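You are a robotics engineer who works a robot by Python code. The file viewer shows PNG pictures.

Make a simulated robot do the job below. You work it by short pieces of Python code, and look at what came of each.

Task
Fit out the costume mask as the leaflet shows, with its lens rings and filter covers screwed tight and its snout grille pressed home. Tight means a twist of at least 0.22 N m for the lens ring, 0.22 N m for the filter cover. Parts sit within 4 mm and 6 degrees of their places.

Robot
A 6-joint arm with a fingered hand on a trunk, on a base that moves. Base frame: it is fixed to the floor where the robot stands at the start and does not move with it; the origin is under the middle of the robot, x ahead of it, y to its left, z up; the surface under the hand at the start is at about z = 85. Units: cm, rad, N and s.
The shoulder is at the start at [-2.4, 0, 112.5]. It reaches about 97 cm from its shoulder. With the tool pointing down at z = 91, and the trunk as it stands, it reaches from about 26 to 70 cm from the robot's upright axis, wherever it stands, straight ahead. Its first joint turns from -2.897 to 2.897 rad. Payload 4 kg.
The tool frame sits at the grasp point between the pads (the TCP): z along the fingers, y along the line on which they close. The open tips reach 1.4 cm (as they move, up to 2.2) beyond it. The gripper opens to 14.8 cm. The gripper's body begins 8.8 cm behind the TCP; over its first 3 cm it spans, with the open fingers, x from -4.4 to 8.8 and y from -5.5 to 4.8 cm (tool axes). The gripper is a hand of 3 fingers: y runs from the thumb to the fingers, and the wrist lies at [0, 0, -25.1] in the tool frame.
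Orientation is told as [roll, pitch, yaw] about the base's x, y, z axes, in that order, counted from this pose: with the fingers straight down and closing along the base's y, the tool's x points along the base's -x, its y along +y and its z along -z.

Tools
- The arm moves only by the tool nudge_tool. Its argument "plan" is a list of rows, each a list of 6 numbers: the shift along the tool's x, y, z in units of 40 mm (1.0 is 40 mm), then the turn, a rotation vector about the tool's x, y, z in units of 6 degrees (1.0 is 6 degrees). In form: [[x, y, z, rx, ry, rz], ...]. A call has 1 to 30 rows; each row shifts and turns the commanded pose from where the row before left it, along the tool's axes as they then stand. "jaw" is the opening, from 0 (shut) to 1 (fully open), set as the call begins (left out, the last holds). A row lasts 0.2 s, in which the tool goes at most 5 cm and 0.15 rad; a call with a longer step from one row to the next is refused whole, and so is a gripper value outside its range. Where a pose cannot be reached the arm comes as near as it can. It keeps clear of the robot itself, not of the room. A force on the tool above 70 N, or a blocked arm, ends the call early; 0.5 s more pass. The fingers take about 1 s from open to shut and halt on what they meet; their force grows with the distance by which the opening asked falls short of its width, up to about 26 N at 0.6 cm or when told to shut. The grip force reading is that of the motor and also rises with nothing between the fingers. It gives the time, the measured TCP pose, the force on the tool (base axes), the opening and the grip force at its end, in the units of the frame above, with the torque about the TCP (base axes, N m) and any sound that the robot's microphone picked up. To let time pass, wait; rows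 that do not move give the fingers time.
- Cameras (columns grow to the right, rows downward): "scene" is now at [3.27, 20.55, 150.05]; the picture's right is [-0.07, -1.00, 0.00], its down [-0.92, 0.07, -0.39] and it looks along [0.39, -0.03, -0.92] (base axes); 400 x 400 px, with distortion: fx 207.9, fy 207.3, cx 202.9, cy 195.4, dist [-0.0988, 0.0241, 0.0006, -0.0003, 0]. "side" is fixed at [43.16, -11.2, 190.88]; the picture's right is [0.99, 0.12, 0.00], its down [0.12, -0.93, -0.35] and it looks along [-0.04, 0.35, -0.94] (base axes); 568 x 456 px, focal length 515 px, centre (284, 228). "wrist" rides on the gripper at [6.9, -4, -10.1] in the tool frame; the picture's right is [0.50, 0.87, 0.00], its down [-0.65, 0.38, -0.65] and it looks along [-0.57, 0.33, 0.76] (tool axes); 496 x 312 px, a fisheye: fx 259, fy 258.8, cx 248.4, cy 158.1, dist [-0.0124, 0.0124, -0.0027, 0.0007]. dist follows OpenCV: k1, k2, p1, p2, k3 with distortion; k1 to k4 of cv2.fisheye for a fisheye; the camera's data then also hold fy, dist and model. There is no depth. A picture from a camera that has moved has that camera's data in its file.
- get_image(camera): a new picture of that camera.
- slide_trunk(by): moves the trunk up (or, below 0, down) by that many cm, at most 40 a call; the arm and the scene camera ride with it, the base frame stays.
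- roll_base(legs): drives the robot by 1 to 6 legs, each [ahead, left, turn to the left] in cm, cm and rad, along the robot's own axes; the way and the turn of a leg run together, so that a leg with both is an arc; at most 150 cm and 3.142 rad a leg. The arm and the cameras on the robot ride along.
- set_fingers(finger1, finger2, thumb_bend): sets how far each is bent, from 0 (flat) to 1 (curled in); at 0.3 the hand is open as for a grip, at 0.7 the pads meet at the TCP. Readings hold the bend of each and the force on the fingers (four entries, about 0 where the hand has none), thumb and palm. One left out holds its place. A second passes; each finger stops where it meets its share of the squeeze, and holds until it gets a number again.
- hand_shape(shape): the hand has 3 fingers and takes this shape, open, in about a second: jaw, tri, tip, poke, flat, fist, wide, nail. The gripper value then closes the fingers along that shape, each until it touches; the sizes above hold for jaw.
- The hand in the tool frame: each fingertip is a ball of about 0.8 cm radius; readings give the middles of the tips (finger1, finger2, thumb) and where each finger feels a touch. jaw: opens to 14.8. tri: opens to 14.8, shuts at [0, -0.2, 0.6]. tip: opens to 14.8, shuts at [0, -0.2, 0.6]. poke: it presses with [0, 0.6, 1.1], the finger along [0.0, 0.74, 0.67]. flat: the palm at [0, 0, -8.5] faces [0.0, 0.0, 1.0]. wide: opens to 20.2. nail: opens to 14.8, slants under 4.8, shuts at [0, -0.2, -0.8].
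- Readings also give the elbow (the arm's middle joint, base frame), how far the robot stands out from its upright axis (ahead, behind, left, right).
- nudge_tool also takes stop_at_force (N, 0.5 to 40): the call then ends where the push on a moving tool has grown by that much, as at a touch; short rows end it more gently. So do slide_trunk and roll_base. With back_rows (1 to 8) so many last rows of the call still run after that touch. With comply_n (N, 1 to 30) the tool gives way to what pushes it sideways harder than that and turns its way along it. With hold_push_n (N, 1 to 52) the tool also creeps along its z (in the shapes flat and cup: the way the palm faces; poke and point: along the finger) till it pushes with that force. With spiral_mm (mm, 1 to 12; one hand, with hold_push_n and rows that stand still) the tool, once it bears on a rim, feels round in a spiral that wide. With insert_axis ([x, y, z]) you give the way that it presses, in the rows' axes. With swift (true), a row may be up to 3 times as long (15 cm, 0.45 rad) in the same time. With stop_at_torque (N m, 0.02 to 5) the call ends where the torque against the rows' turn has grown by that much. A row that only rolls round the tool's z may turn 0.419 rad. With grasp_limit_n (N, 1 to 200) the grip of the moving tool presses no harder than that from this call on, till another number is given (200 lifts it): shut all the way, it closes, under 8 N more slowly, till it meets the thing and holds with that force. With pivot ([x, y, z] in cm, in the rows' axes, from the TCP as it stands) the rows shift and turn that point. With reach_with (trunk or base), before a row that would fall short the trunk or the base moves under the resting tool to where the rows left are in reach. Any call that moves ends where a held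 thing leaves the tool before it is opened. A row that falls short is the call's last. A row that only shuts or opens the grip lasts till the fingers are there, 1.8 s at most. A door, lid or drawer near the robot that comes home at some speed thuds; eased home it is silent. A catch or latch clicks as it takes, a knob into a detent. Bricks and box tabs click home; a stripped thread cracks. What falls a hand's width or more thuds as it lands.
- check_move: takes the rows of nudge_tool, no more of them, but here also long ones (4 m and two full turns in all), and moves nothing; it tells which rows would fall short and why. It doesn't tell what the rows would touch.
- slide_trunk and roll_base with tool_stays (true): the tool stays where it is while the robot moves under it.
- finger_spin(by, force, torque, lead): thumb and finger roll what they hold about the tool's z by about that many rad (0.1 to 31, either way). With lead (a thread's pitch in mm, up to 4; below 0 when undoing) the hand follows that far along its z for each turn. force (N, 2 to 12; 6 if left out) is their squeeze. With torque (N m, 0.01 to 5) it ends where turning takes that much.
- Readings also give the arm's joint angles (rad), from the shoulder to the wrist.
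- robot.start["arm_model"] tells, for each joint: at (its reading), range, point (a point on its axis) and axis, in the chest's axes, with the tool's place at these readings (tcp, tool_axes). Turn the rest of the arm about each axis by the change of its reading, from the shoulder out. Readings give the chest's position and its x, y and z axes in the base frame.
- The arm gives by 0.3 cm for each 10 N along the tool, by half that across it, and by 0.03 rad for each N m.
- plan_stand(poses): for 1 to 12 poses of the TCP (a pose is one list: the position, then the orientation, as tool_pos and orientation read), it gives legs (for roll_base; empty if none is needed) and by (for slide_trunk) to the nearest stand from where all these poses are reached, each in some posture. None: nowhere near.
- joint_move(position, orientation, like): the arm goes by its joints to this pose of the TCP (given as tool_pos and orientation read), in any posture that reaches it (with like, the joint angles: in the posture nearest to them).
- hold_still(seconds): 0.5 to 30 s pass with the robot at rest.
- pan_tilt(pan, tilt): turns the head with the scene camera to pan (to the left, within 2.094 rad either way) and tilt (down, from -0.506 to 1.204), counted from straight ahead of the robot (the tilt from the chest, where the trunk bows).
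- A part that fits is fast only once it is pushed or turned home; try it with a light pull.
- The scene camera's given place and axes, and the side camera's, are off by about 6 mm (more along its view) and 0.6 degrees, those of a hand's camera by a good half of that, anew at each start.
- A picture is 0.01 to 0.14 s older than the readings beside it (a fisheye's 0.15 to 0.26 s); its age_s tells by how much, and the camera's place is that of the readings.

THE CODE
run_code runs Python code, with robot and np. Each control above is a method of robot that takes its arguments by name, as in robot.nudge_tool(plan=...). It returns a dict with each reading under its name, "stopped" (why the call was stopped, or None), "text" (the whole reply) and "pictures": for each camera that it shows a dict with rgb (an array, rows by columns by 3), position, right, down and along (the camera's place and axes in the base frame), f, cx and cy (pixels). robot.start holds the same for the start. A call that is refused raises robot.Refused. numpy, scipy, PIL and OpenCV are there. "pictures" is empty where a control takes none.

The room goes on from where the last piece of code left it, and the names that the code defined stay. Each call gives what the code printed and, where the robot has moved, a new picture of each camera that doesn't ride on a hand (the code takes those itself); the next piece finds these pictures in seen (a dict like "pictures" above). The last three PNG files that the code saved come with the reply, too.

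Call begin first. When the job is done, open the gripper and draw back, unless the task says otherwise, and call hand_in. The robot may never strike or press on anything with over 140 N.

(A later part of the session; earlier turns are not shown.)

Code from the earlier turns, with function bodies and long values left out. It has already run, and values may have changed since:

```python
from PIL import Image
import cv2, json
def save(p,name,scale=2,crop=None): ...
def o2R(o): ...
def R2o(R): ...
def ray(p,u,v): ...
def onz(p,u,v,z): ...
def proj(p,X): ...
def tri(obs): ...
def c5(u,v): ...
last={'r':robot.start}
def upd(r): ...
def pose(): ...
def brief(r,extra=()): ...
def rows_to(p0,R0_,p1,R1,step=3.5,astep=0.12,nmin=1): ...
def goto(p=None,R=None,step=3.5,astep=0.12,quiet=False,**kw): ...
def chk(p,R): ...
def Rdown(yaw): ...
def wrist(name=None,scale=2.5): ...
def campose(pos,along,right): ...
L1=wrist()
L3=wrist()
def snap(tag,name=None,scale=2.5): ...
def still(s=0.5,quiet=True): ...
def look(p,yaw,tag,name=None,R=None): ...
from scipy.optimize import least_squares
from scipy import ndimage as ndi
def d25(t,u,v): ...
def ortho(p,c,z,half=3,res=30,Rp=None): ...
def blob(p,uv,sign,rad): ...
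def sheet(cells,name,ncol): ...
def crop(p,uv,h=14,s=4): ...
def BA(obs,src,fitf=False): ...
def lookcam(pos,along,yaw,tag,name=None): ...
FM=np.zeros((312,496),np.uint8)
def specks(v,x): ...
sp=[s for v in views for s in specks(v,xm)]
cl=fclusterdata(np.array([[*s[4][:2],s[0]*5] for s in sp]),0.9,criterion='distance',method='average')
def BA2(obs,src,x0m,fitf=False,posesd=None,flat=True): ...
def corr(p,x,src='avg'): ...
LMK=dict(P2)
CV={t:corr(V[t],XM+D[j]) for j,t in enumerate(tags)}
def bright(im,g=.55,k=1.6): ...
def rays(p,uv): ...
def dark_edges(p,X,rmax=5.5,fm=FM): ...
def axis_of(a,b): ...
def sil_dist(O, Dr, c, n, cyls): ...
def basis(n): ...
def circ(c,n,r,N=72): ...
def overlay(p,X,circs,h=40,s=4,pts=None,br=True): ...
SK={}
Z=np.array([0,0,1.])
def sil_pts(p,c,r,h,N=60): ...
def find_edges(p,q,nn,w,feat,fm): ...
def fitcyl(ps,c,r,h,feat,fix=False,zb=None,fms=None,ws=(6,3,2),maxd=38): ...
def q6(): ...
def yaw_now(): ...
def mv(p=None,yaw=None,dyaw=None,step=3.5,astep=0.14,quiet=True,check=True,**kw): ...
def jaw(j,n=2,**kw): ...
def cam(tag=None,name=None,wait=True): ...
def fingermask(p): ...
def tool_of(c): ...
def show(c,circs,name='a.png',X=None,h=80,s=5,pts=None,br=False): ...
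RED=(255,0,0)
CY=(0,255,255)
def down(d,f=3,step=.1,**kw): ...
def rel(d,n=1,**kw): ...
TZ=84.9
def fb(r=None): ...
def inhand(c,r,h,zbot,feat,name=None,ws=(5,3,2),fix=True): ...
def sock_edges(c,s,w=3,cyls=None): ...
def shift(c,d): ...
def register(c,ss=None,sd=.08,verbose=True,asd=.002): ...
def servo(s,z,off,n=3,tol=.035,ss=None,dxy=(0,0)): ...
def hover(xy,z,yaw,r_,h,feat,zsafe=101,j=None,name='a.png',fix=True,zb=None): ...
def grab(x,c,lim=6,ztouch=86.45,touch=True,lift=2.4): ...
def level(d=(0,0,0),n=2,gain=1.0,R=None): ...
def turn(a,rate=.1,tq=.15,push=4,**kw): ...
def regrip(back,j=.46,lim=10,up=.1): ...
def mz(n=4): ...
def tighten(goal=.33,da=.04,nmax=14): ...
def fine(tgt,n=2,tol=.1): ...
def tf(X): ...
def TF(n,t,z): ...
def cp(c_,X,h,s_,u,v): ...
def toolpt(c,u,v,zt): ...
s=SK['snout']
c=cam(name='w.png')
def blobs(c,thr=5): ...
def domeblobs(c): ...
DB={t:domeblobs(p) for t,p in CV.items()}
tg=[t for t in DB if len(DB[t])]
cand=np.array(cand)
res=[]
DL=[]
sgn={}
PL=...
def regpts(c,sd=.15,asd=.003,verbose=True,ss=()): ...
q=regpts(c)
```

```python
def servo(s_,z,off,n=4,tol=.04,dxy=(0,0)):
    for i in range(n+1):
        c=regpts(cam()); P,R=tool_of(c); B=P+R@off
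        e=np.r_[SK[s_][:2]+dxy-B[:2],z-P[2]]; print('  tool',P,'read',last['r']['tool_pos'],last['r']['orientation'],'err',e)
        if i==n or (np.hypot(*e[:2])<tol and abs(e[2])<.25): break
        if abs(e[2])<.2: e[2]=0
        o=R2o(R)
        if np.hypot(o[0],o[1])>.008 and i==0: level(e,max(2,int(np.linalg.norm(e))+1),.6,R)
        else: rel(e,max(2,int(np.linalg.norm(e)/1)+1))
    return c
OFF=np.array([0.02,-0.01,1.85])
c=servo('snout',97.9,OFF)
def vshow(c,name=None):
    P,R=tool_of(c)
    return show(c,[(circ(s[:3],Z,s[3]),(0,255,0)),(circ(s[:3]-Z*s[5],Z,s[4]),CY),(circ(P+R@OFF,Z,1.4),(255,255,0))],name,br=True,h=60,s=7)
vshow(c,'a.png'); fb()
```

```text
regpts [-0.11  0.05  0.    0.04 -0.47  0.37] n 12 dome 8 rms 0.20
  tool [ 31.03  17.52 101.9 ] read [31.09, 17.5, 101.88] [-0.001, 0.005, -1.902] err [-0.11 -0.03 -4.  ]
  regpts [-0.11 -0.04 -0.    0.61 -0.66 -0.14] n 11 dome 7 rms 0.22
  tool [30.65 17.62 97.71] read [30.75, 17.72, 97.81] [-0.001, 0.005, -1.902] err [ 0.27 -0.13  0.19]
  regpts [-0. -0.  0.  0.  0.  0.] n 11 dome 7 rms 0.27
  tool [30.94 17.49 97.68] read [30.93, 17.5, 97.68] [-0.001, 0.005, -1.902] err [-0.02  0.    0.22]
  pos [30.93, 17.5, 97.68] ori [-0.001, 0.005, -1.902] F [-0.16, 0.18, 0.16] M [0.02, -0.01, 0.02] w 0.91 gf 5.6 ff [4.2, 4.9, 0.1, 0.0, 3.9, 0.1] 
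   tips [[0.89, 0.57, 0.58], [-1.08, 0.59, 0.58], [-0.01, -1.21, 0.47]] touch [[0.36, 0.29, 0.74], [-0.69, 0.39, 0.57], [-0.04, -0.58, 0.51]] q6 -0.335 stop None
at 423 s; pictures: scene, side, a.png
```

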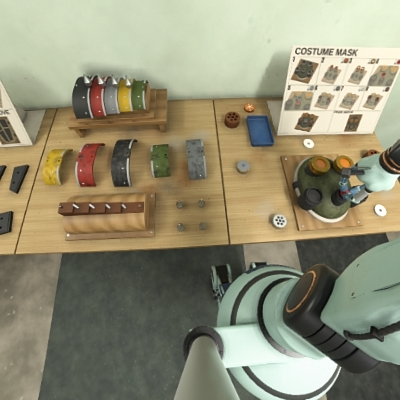

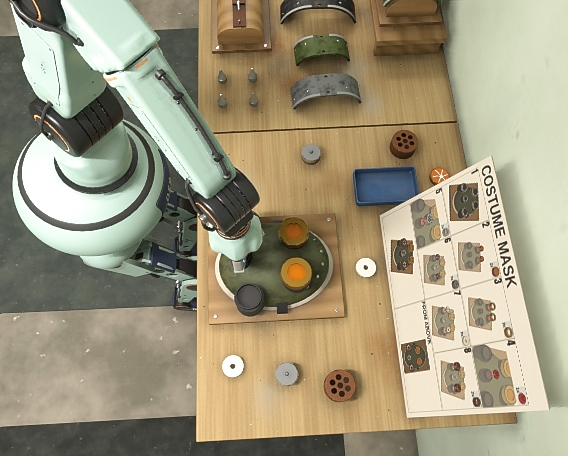

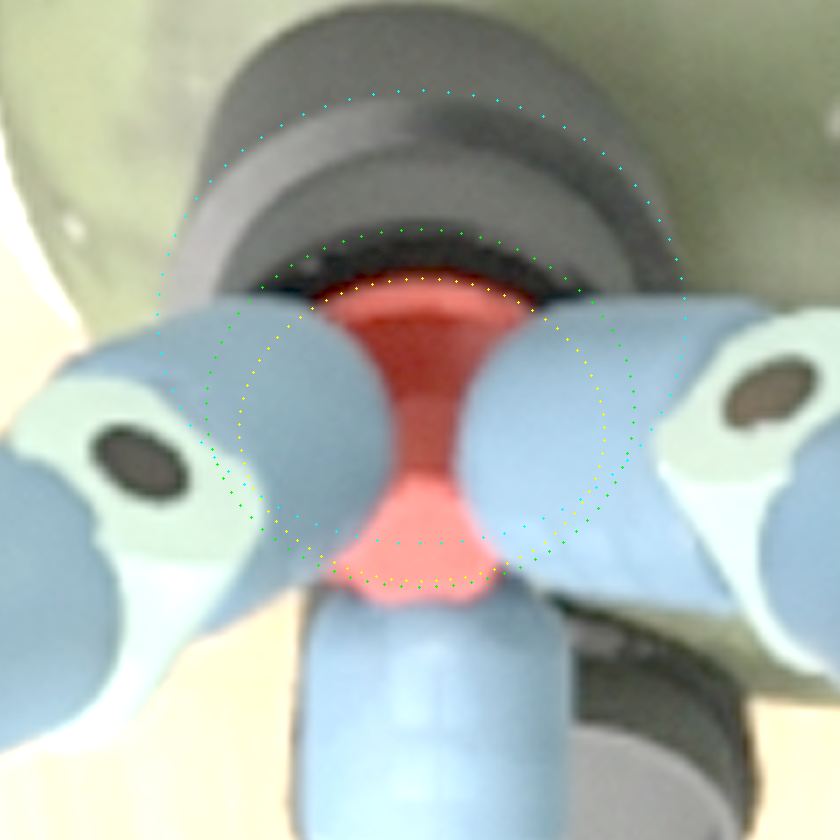

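```python
import scipy.optimize as _so
def least_squares(f,x0,**kw):
    x0=np.array(x0,float); x0[abs(x0)<1e-9]=0
    return _so.least_squares(f,x0,**kw)
c=servo('snout',97.7,OFF,n=2)
r=down(.8,2.0,.04); fb()
c=regpts(cam()); P,R=tool_of(c); print(P,'valve bottom vs rim',P[2]-1.85-s[2]); vshow(c,'b.png'); fb()
```

```text
regpts [-0.02  0.01  0.09  0.27  1.    0.34] n 12 dome 8 rms 0.26
  tool [30.91 17.5  97.77] read [30.93, 17.5, 97.68] [-0.001, 0.005, -1.902] err [ 0.01 -0.01 -0.07]
  pos [31.09, 17.44, 97.51] ori [-0.001, 0.005, -1.902] F [-0.2, 0.3, 0.5] M [-0.02, 0.01, 0.04] w 0.95 gf 5.2 ff [4.6, 4.8, 0.0, 0.0, 5.6, 0.0] 
   tips [[0.89, 0.57, 0.58], [-1.04, 0.62, 0.47], [-0.01, -1.21, 0.47]] touch [[0.36, 0.19, 0.54], [-0.64, 0.26, 0.69], [-0.1, -0.72, 0.57]] q6 -0.337 stop stopped in row 13: the force on the tool changed by as much as was asked; the commanded pose now lies on the row's line, as far along as the tool got 
  regpts [-0.13  0.05 -0.07  1.2  -0.21  0.04] n 11 dome 7 rms 0.23
[30.93 17.45 97.37] valve bottom vs rim -0.07045562567772379
  pos [31.09, 17.44, 97.5] ori [-0.001, 0.005, -1.902] F [0.39, -0.14, 0.34] M [0.02, -0.01, 0.02] w 0.95 gf 5.3 ff [4.6, 4.9, 0.1, 0.0, 5.4, 0.0] 
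   tips [[0.89, 0.57, 0.58], [-1.04, 0.62, 0.47], [-0.01, -1.21, 0.47]] touch [[0.41, 0.31, 0.61], [-0.54, 0.33, 0.58], [-0.09, -0.69, 0.6]] q6 -0.337 stop None
at 427 s; pictures: scene, side, b.png
```

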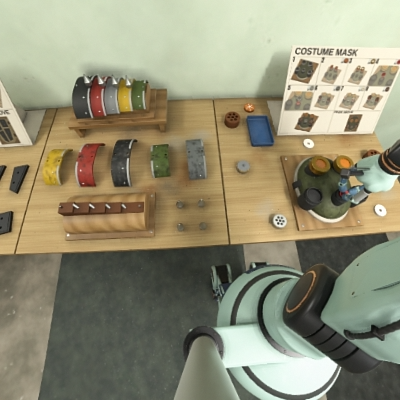

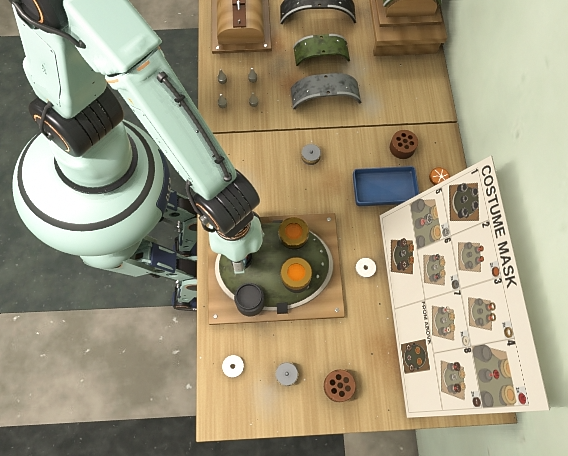

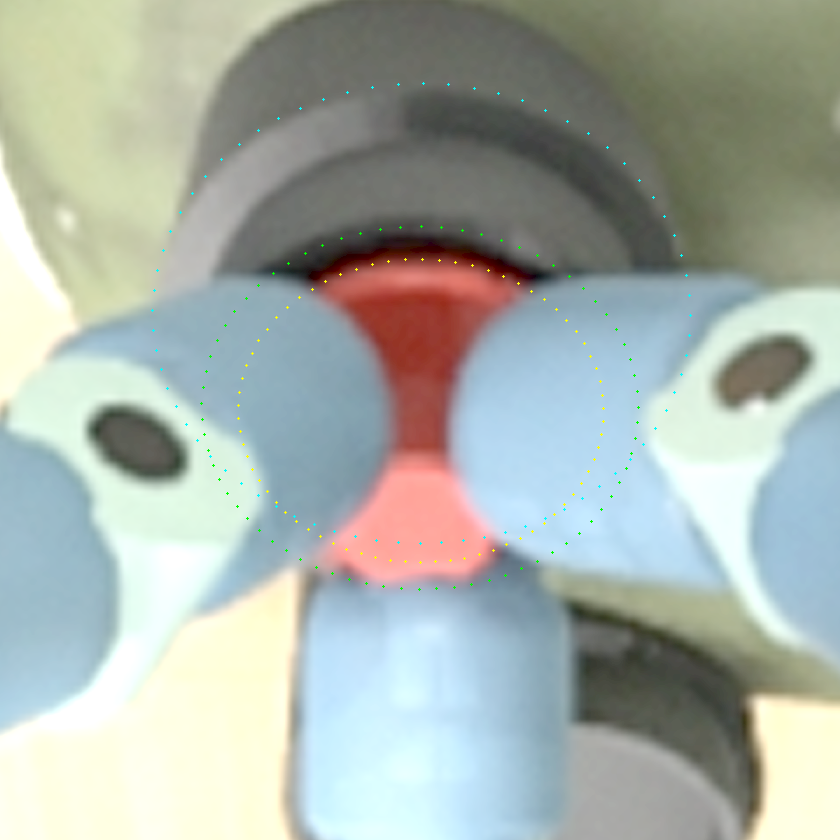

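```python
jaw(.16,4); fb()
rel([0,0,2.5],4); jaw(.4,2)
ca=regpts(cam()); mv(None,-0.2); cb=regpts(cam()); mv(None,-3.6); cc_=regpts(cam())
x,E,m=fitcyl([ca,cb,cc_],s[:2],1.4,.15,'red',zb=s[2],ws=(4,2)); print(x,m)
sheet([show(c_,[(circ(s[:3],Z,s[3]),(0,255,0)),(circ(s[:3]+Z*.1,Z,1.4),(255,255,0)),(circ(s[:3]+Z*1.15,Z,.58,30),CY)],None,br=True,h=42,s=7) for c_ in (ca,cb,cc_)],'a.png',3)
```

```text
pos [31.09, 17.44, 97.49] ori [-0.001, 0.005, -1.902] F [0.08, 0.12, 0.35] M [0.01, 0.0, -0.04] w 2.38 gf 0.1 ff [0.1, 0.0, 0.0, 0.0, 0.1, 0.0] 
   tips [[1.71, 0.97, 0.61], [-1.7, 0.9, 0.56], [0.01, -2.0, 0.62]] touch None q6 -0.337 stop None 
  regpts [-0.12  0.06 -0.02 -1.02 -1.62  1.58] n 11 dome 6 rms 0.21
  regpts [-0.07 -0.13  0.09  0.72 -1.43  0.72] n 19 dome 8 rms 0.25
  regpts [ 0.02  0.11 -0.03 -1.83 -0.16  0.01] n 11 dome 6 rms 0.16
[30.92 17.43  1.45 -0.08] 0.014852483338178367
at 441 s; pictures: scene, side, a.png
```

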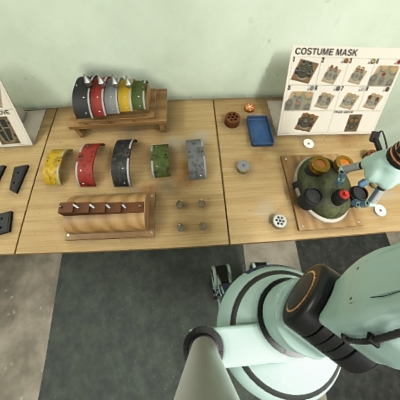

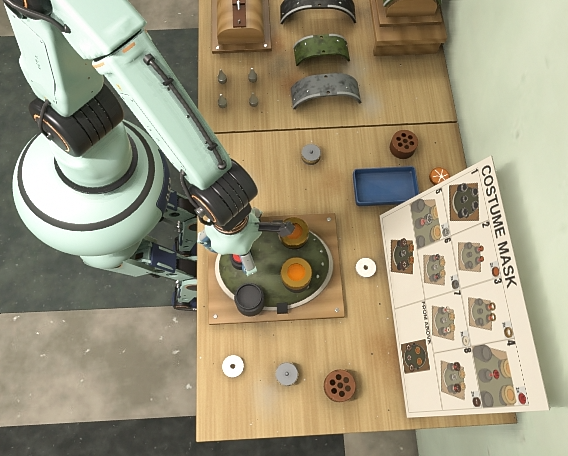

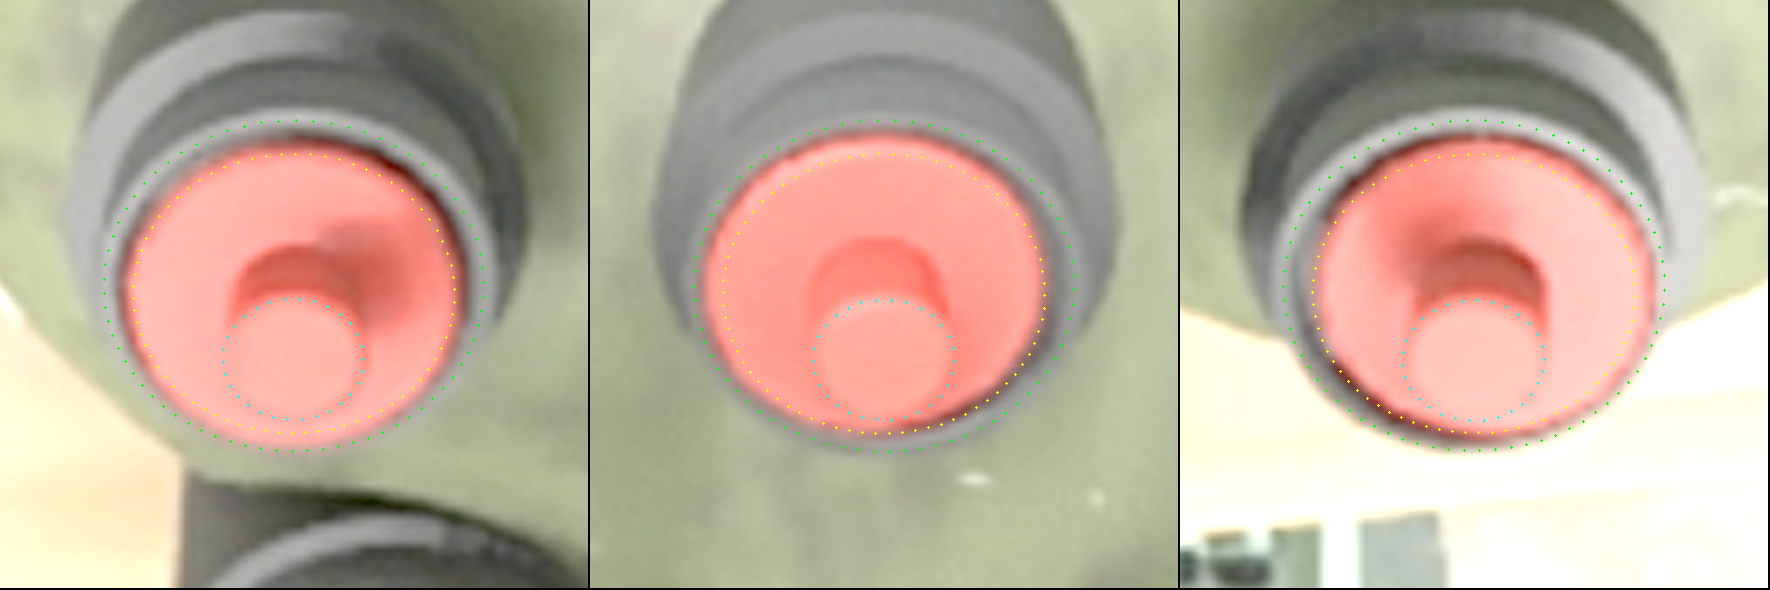

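```python
mv(None,0.0,jaw=.16)
c=servo('snout',98.0,np.array([0,0,.6]),dxy=(0,.04),tol=.05)
rel([0,0,-.5],3)
c=servo('snout',97.5,np.array([0,0,.6]),dxy=(0,.04),tol=.04,n=3); fb()
def vsh(c_): return show(c_,[(circ(s[:3],Z,s[3]),(0,255,0)),(circ(s[:3]+Z*.1,Z,1.4),(255,255,0)),(circ(s[:3]+Z*1.15,Z,.58,30),CY)],None,br=True,h=42,s=7)
im1=vsh(c)
jaw(.10,3,grasp_limit_n=2); fb(); jaw(0,4,grasp_limit_n=2); fb(); c=regpts(cam()); im2=vsh(c)
jaw(.16,4); fb(); rel([0,0,2.5],4); jaw(.4,2); cb=regpts(cam()); sheet([im1,im2,vsh(cb)],'b.png',3)
```

```text
regpts [ 0.11  0.02 -0.    1.33  0.56 -1.06] n 14 dome 5 rms 0.27
  tool [31.07 17.47 99.8 ] read [30.94, 17.5, 99.85] [0.005, 0.002, -0.004] err [-0.15  0.09 -1.8 ]
  regpts [-0.05  0.    0.02 -0.    0.26 -1.42] n 15 dome 6 rms 0.28
  tool [30.92 17.59 98.06] read [30.92, 17.54, 98.08] [0.006, 0.002, -0.006] err [ 0.   -0.02 -0.06]
  regpts [ 0.09 -0.02 -0.14  2.5   2.44  2.56] n 14 dome 4 rms 0.27
  tool [31.04 17.57 97.38] read [30.91, 17.51, 97.59] [0.006, 0.002, -0.006] err [-0.12 -0.01  0.12]
  regpts [-0.02 -0.18  0.03  0.04  1.53 -1.28] n 14 dome 5 rms 0.30
  tool [30.85 17.51 97.53] read [30.91, 17.7, 97.53] [-0.004, 0.001, -0.008] err [ 0.07  0.06 -0.03]
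  regpts [ 0.23 -0.04  0.01  2.37  2.45  2.59] n 14 dome 5 rms 0.28
  tool [30.92 17.63 97.44] read [30.71, 17.61, 97.52] [-0.004, 0.001, -0.008] err [-0.   -0.06  0.06]
  regpts [ 0.1  -0.04 -0.16  1.7   1.5   2.45] n 13 dome 4 rms 0.22
  tool [30.91 17.54 97.51] read [30.82, 17.57, 97.7] [-0.004, 0.001, -0.008] err [ 0.    0.02 -0.01]
  pos [30.82, 17.57, 97.7] ori [-0.004, 0.001, -0.008] F [0.06, -0.08, -0.16] M [0.01, 0.02, 0.01] w 2.4 gf 0.2 ff [0.1, 0.0, 0.0, 0.1, 0.1, 0.1] 
   tips [[1.74, 0.96, 0.44], [-1.7, 1.0, 0.57], [-0.05, -2.0, 0.56]] touch None q6 -2.217 stop None 
  pos [30.82, 17.58, 97.7] ori [-0.004, 0.001, -0.008] F [0.02, 0.05, 0.06] M [-0.01, 0.0, 0.0] w 2.31 gf 2.7 ff [0.1, 0.0, 0.0, 0.0, 0.0, 0.0] 
   tips [[1.42, 0.82, 0.5], [-1.56, 0.88, 0.52], [-0.05, -1.66, 0.42]] touch None q6 -2.217 stop None 
  pos [30.82, 17.57, 97.71] ori [-0.004, 0.001, -0.008] F [-0.05, -0.28, 0.63] M [0.0, 0.02, -0.01] w 0.84 gf 2.0 ff [1.4, 1.9, 0.0, 0.1, 1.7, 0.0] 
   tips [[1.0, 0.6, 0.63], [-1.09, 0.74, 0.59], [-0.04, -1.13, 0.56]] touch [[0.44, 0.33, 0.74], [-0.6, 0.4, 0.87], [-0.03, -0.51, 0.79]] q6 -2.217 stop None 
  regpts [ 0.02 -0.02 -0.11  0.25  1.3   0.13] n 11 dome 3 rms 0.22
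  pos [30.82, 17.58, 97.7] ori [-0.004, 0.001, -0.008] F [0.17, -0.02, 0.18] M [-0.01, 0.04, -0.02] w 2.34 gf 0.1 ff [0.0, 0.1, 0.1, 0.1, 0.0, 0.1] 
   tips [[1.63, 1.01, 0.57], [-1.79, 1.02, 0.6], [0.0, -1.92, 0.57]] touch None q6 -2.217 stop None 
  regpts [ 0.03 -0.04 -0.03  1.76 -2.01  1.01] n 16 dome 8 rms 0.25
at 464 s; pictures: scene, side, b.png
```

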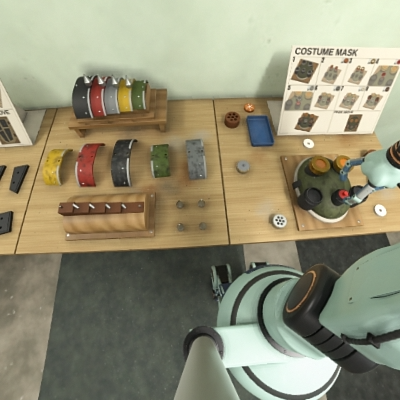

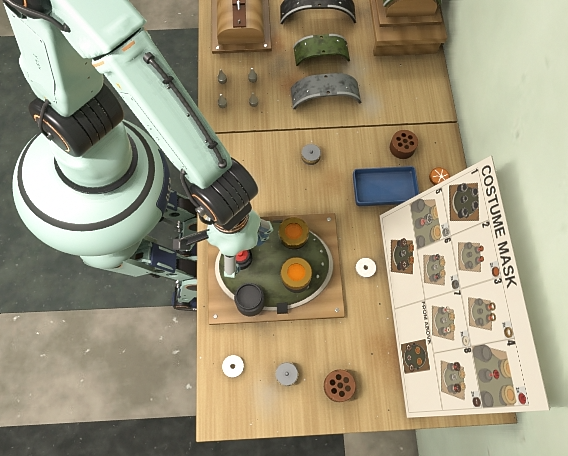

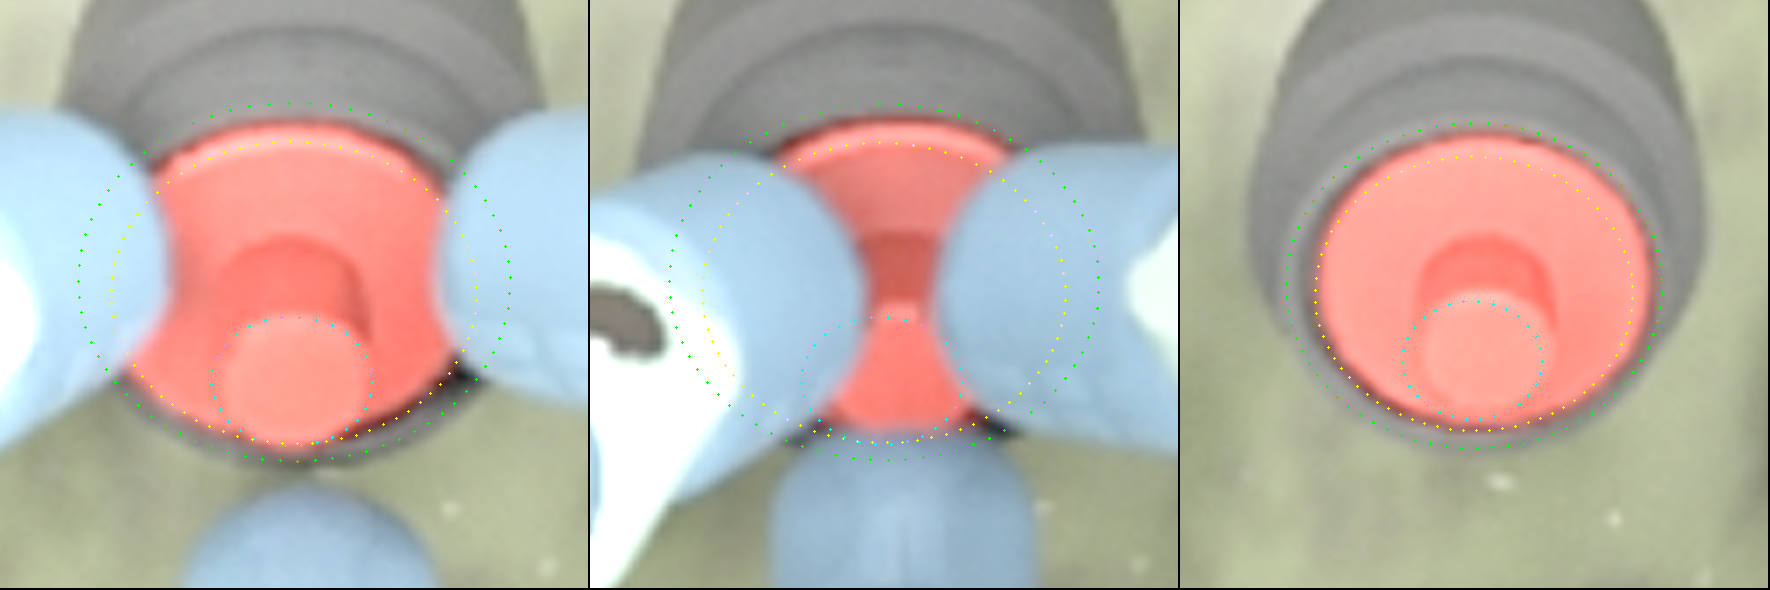

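```python
mv(None,-1.9); ca=regpts(cam()); mv(None,-3.6); cc_=regpts(cam())
x,E,m=fitcyl([ca,cb,cc_],s[:2],1.4,.1,'red',zb=s[2]-.1,ws=(4,2)); print(x,m)
sheet([show(c_,[(circ(s[:3],Z,s[3]),(0,255,0)),(circ(np.r_[x[:2],s[2]],Z,1.42),(255,255,0)),(circ(np.r_[x[:2],s[2]+1.05],Z,.58,30),CY)],None,br=False,h=42,s=7) for c_ in (ca,cb,cc_)],'a.png',3)
```

```text
regpts [-0.08  0.02  0.06 -1.49 -1.15  0.62] n 10 dome 6 rms 0.17
  regpts [ 0.01  0.12 -0.04 -1.24  0.03  1.27] n 11 dome 6 rms 0.16
[30.86 17.59  1.46  0.03] 0.0012682189973894083
at 471 s; pictures: scene, side, a.png
```

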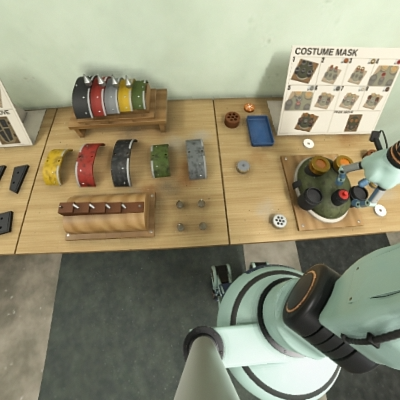

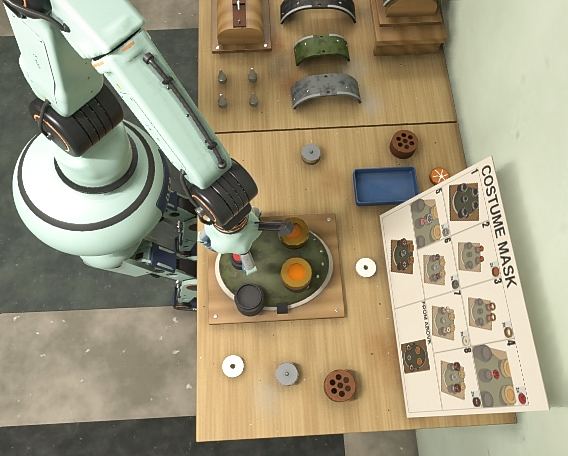

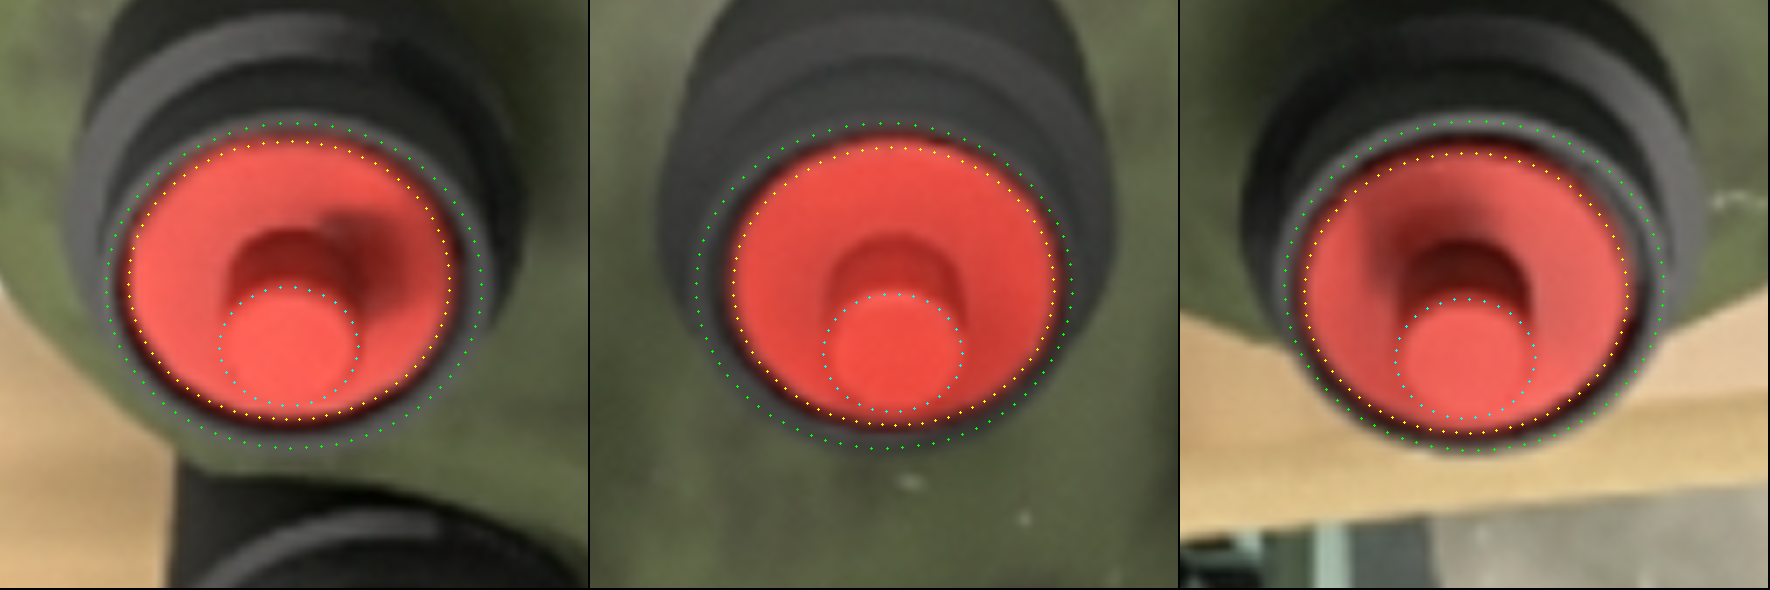

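```python
mv([38,22,104],-1.5)
r=upd(robot.roll_base(legs=[[-7,0,0]])); brief(r,['robot x, y, heading','chest position'])
for p in [[23.54,34,87],[23.54,34,100],[63,51.35,87.5],[63,51.35,95],[53,-3.8,87.5],[53,-3.8,95],[31.7,-2.7,86],[30.9,17.5,97]]:
    print(p,chk(p,Rdown(-1.0)).split('\n')[0][:200])
```

```text
t 476.2 pos [31.05, 20.64, 103.92] ori [0.006, 0.004, -1.5] F [-0.5, -0.7, 0.4] M [-0.03, -0.02, -0.01] w 5.87 gf 0.0 stop None ('robot x, y, heading', [-4.38, 33.99, 0.185]) ('chest position', [-9.64, 32.99, 112.95])
[23.54, 34, 87] every row is in reach
[23.54, 34, 100] every row is in reach
[63, 51.35, 87.5] every row is in reach
[63, 51.35, 95] every row is in reach
[53, -3.8, 87.5] every row is in reach
[53, -3.8, 95] every row is in reach
[31.7, -2.7, 86] every row is in reach
[30.9, 17.5, 97] every row is in reach
at 476 s; pictures: scene, side
```

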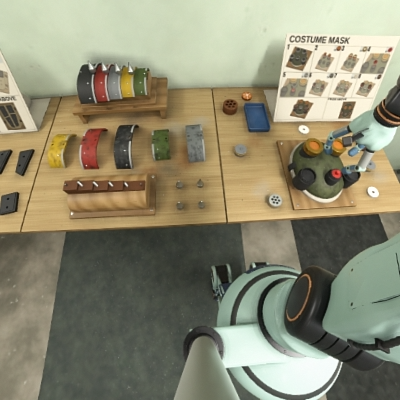

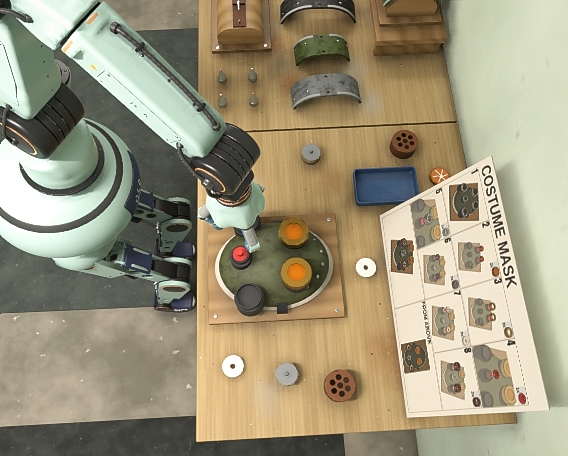

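```python
x,c=hover([23.54,34.0],90.5,-0.6,2.13,2.2,'grey',j=.40,zsafe=102,name='a.png'); GR=x; cg=c
im=L3['rgb'][::-1,::-1]; a=cv2.resize(im[180:262,215:292],None,fx=10,fy=10,interpolation=cv2.INTER_CUBIC)
b=cv2.resize(L1['rgb'][::-1,::-1][160:242,170:252],None,fx=10,fy=10,interpolation=cv2.INTER_CUBIC); sheet([a,b],'b.png',2)
```

```text
fit [23.55 34.09  2.13  2.2 ] 0.014 38 tool [23.53 33.83 90.52] [23.46, 33.82, 90.55]
at 480 s; pictures: scene, side, a.png, b.png
```

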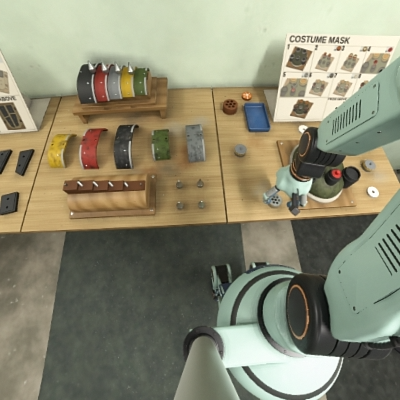

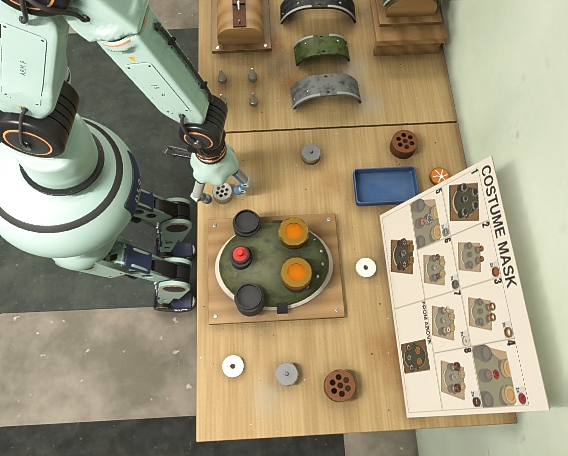

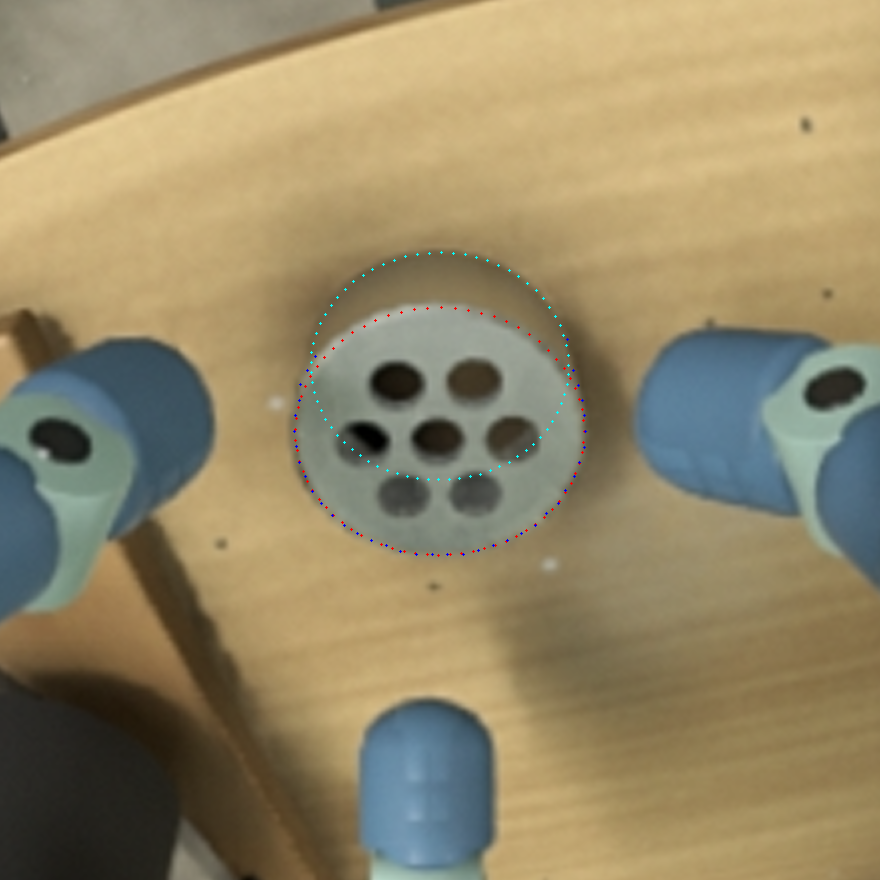

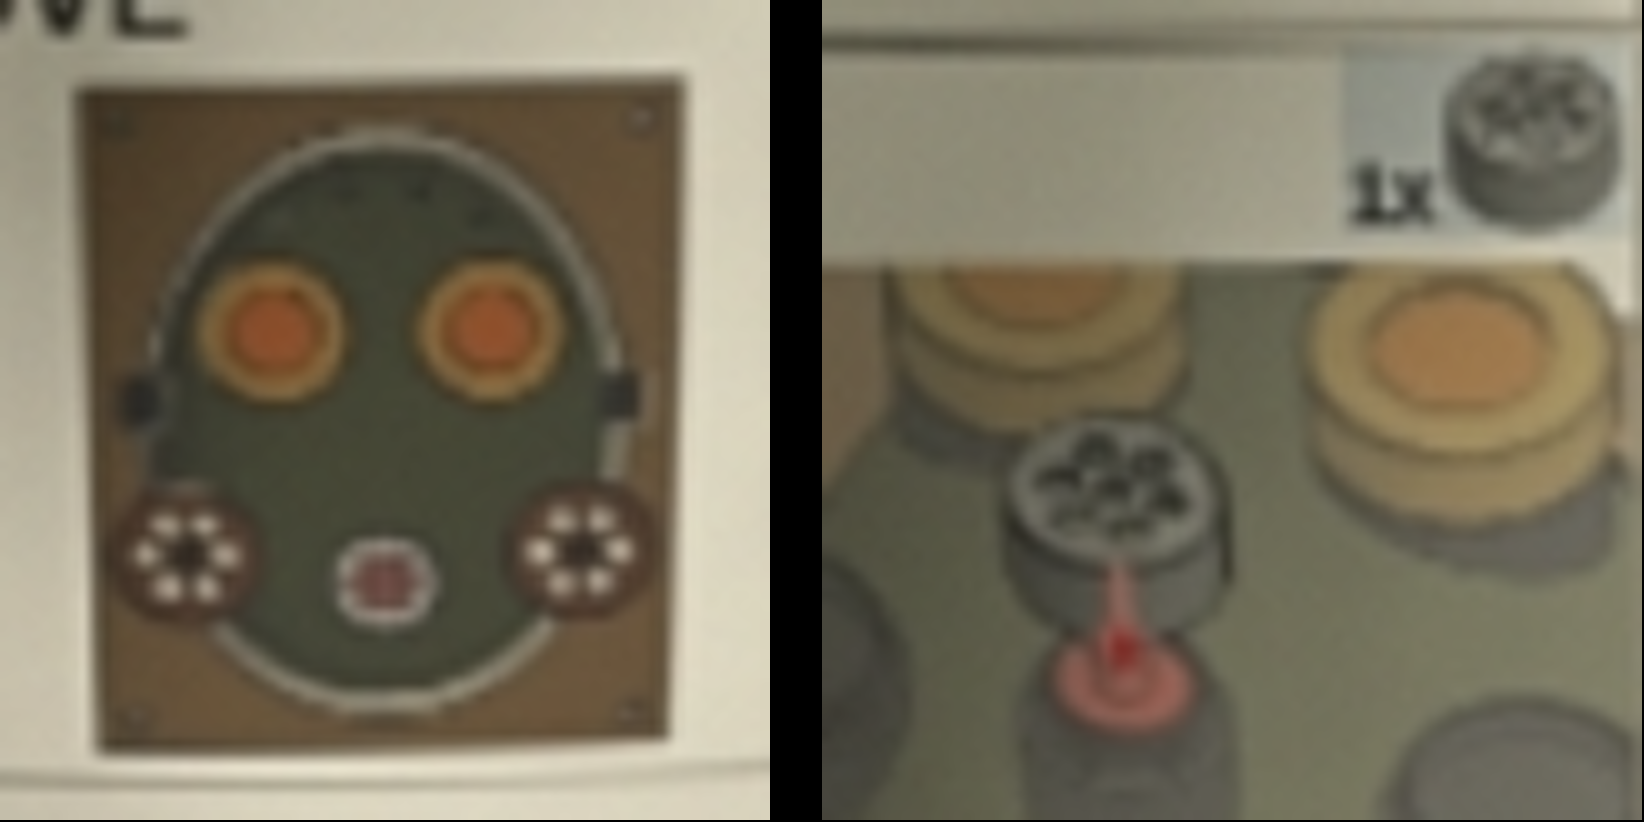

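```python
fine([GR[0]-.03,GR[1],86.85]); z0=last['r']['tool_pos'][2]
jaw(0,4,grasp_limit_n=10); fb()
rel([0,0,3],4); fb()
c1=cam(); OFF,xx,m,im=inhand(c1,2.13,2.2,z0-TZ,'grey',None); print(OFF,xx,z0)
b=blobs(dict(c1,fm=np.zeros((312,496),np.uint8)),4)
Image.fromarray(im).save('a.png')
```

```text
fine [23.54 33.83 90.59] [-5.1 -2.5 -0.6] err [-0.02  0.27 -3.74]
  fine [23.59 34.1  86.97] [-5.1 -2.  -0.6] err [-0.07 -0.01 -0.12]
  fine [23.42 34.09 86.84] [-4.9 -1.1 -0.6] err [ 0.1  -0.    0.01]
  pos [23.38, 34.14, 86.84] ori [-0.005, -0.002, -0.601] F [-0.01, 0.03, 0.11] M [-0.03, -0.01, 0.0] w 3.98 gf 10.1 ff [8.4, 8.8, 0.0, 0.0, 8.6, 0.1] 
   tips [[2.43, 1.29, 0.51], [-2.3, 1.35, 0.61], [-0.02, -2.88, 0.72]] touch [[1.97, 0.86, 0.52], [-1.85, 1.21, 0.6], [-0.17, -2.2, 0.57]] q6 -1.028 stop None 
  pos [23.45, 34.07, 89.7] ori [-0.005, -0.002, -0.601] F [0.5, 0.1, -1.4] M [0.01, 0.0, -0.01] w 4.04 gf 7.6 ff [6.5, 7.8, 0.0, 0.1, 7.1, 0.0] 
   tips [[2.36, 1.28, 0.53], [-2.3, 1.35, 0.61], [-0.02, -2.88, 0.72]] touch [[1.9, 0.96, 0.54], [-1.75, 1.15, 0.57], [-0.04, -2.25, 0.69]] q6 -1.009 stop None 
[0.01 0.06 1.94] [-0.01  0.06  2.16  2.2 ] 86.84
at 487 s; pictures: scene, side, a.png
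```

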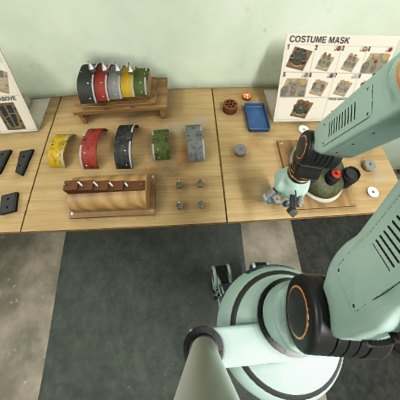

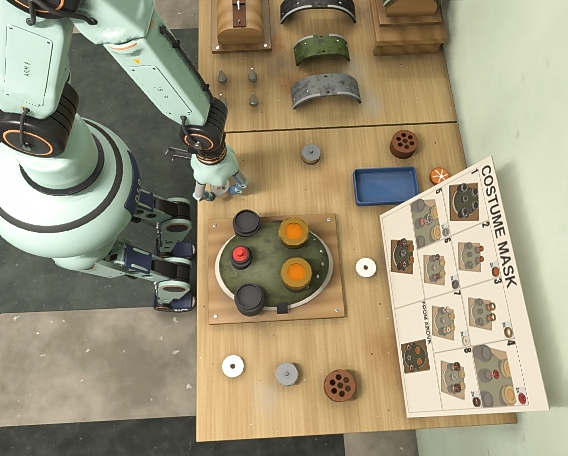

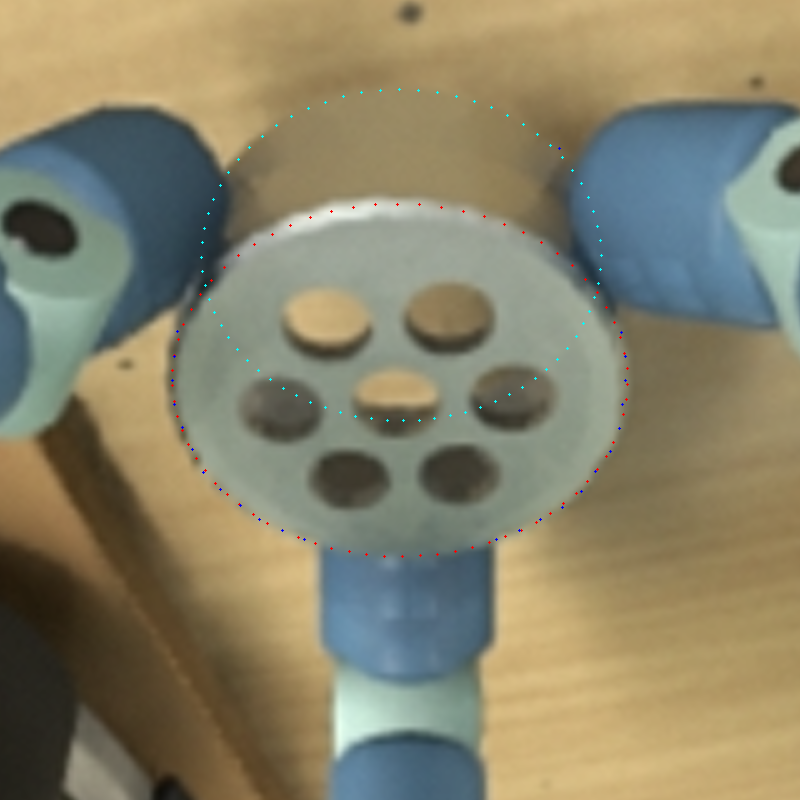

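```python
OFF=np.array([.04,.03,1.94]); SK['snout'][:2]=[30.90,17.55]; s=SK['snout']
P,R=pose(); mv([P[0]+1,P[1],102.5]); mv([*s[:2],102.5],-1.45); fb()
c=servo('snout',99.2,OFF,tol=.05)
def gshow(c,name=None,r_=2.15,h_=2.2):
    P,R=tool_of(c)
    return show(c,[(circ(s[:3],Z,s[3]),(0,255,0)),(circ(s[:3]-Z*s[5],Z,s[4]),CY),(circ(P+R@OFF,Z,r_),(255,255,0)),(circ(P+R@OFF+Z*h_,Z,r_),RED)],name,X=P+R@OFF,br=False,h=80,s=5)
gshow(c,'b.png'); fb()
```

```text
pos [31.13, 17.53, 102.26] ori [0.003, 0.004, -1.452] F [0.8, -0.5, 0.1] M [0.04, -0.01, 0.0] w 3.93 gf 6.5 ff [5.5, 6.9, 0.0, 0.0, 5.8, 0.1] 
   tips [[2.37, 1.34, 0.58], [-2.3, 1.35, 0.61], [-0.04, -2.69, 0.59]] touch [[1.94, 1.07, 0.57], [-1.81, 1.23, 0.54], [-0.11, -2.2, 0.62]] q6 -0.623 stop None 
  regpts [-0.14 -0.06  0.05 -0.01 -1.87 -0.86] n 10 dome 6 rms 0.19
  tool [ 31.05  17.53 102.22] read [31.14, 17.56, 102.26] [0.006, -0.001, -1.448] err [-0.19 -0.02 -3.02]
  regpts [-0.06  0.   -0.1  -1.33 -0.69 -1.21] n 8 dome 5 rms 0.20
  tool [30.81 17.49 99.16] read [30.83, 17.45, 99.31] [0.006, -0.001, -1.448] err [0.05 0.01 0.04]
  regpts [-0.13 -0.03 -0.02  0.22 -1.98  0.  ] n 9 dome 6 rms 0.28
  tool [30.77 17.48 99.24] read [30.83, 17.46, 99.31] [0.006, -0.001, -1.448] err [ 0.09  0.02 -0.04]
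  regpts [-0.06  0.01 -0.   -1.08 -1.42 -1.92] n 8 dome 5 rms 0.29
  tool [30.92 17.52 99.14] read [30.98, 17.52, 99.13] [0.006, -0.001, -1.448] err [-0.05 -0.01  0.06]
  regpts [-0.08 -0.01  0.02 -0.19 -1.83 -1.37] n 8 dome 5 rms 0.23
  tool [30.91 17.51 99.15] read [30.98, 17.52, 99.13] [0.006, -0.001, -1.448] err [-0.05 -0.01  0.05]
  pos [30.98, 17.52, 99.13] ori [0.006, -0.001, -1.448] F [-0.07, 0.14, -0.57] M [0.01, 0.0, -0.02] w 3.86 gf 7.2 ff [6.3, 6.6, 0.1, 0.0, 5.3, 0.0] 
   tips [[2.37, 1.34, 0.58], [-2.34, 1.5, 0.68], [-0.04, -2.69, 0.59]] touch [[1.86, 1.12, 0.66], [-1.77, 1.36, 0.73], [-0.09, -2.08, 0.57]] q6 -0.634 stop None
at 495 s; pictures: scene, side, b.png
```

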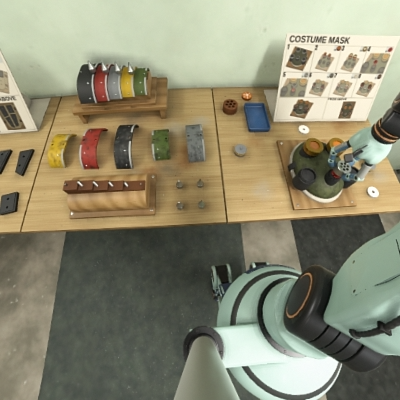

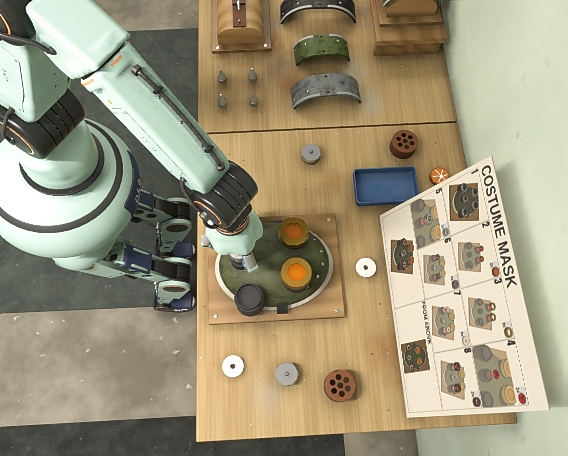

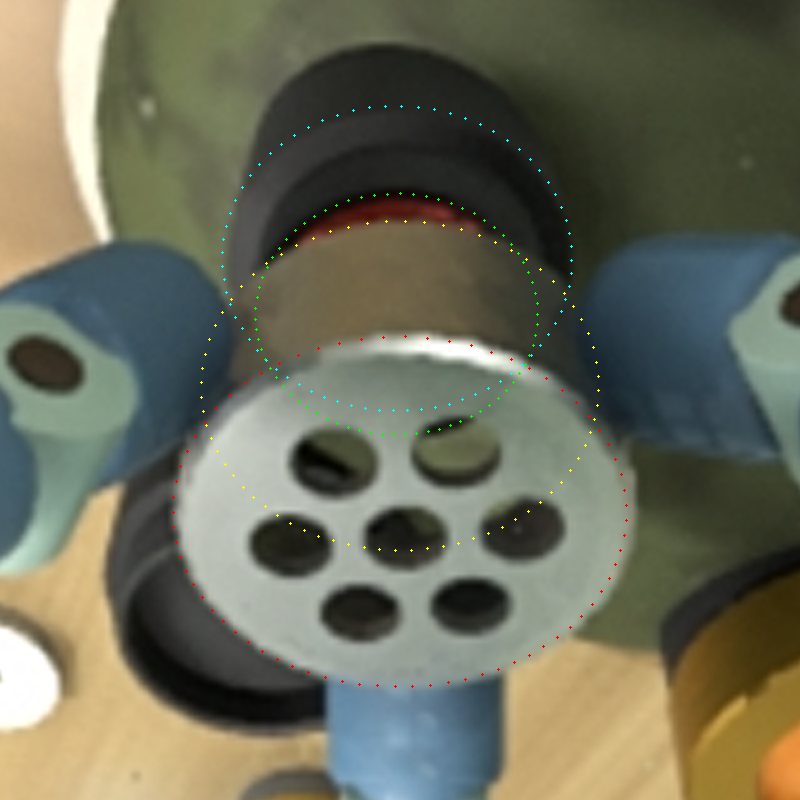

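```python
OFF=np.array([.07,.08,1.94])
rel([-.09,-.04,-1.2],4)
c=servo('snout',97.95,OFF,tol=.05,n=2); im1=gshow(c)
r=down(1.6,3.0,.05); fb()
c=regpts(cam()); P,R=tool_of(c); print(P,'bottom vs rim',P[2]-1.94-s[2]); fb(); sheet([im1,gshow(c)],'a.png',2)
```

```text
regpts [-0.11 -0.08 -0.08  0.9  -2.38  0.74] n 7 dome 4 rms 0.21
  tool [30.83 17.45 98.05] read [30.91, 17.53, 98.2] [0.006, -0.001, -1.448] err [-0.02  0.01 -0.1 ]
  pos [31.02, 17.56, 96.6] ori [0.004, -0.003, -1.448] F [-2.8, -0.2, 1.4] M [0.0, -0.02, -0.01] w 4.02 gf 8.6 ff [7.0, 7.6, 0.1, 0.0, 7.3, 0.1] 
   tips [[2.31, 1.35, 0.48], [-2.32, 1.44, 0.58], [0.03, -2.69, 0.51]] touch [[1.9, 1.05, 0.56], [-1.79, 1.25, 0.65], [-0.09, -2.19, 0.45]] q6 -0.637 stop stopped in row 30: the force on the tool changed by as much as was asked; the commanded pose now lies on the row's line, as far along as the tool got 
  regpts [-0.08  0.01 -0.07 -2.04 -2.48 -2.23] n 7 dome 4 rms 0.26
[30.92 17.54 96.53] bottom vs rim -0.993967498178236
  pos [31.02, 17.56, 96.6] ori [0.004, -0.003, -1.448] F [-2.93, -0.53, 0.85] M [-0.04, 0.04, -0.02] w 3.99 gf 10.2 ff [8.1, 8.7, 0.0, 0.1, 8.4, 0.1] 
   tips [[2.31, 1.35, 0.48], [-2.32, 1.44, 0.58], [0.03, -2.69, 0.51]] touch [[1.86, 1.02, 0.47], [-1.74, 1.28, 0.63], [-0.09, -2.24, 0.59]] q6 -0.637 stop None
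at 504 s; pictures: scene, side, a.png
```

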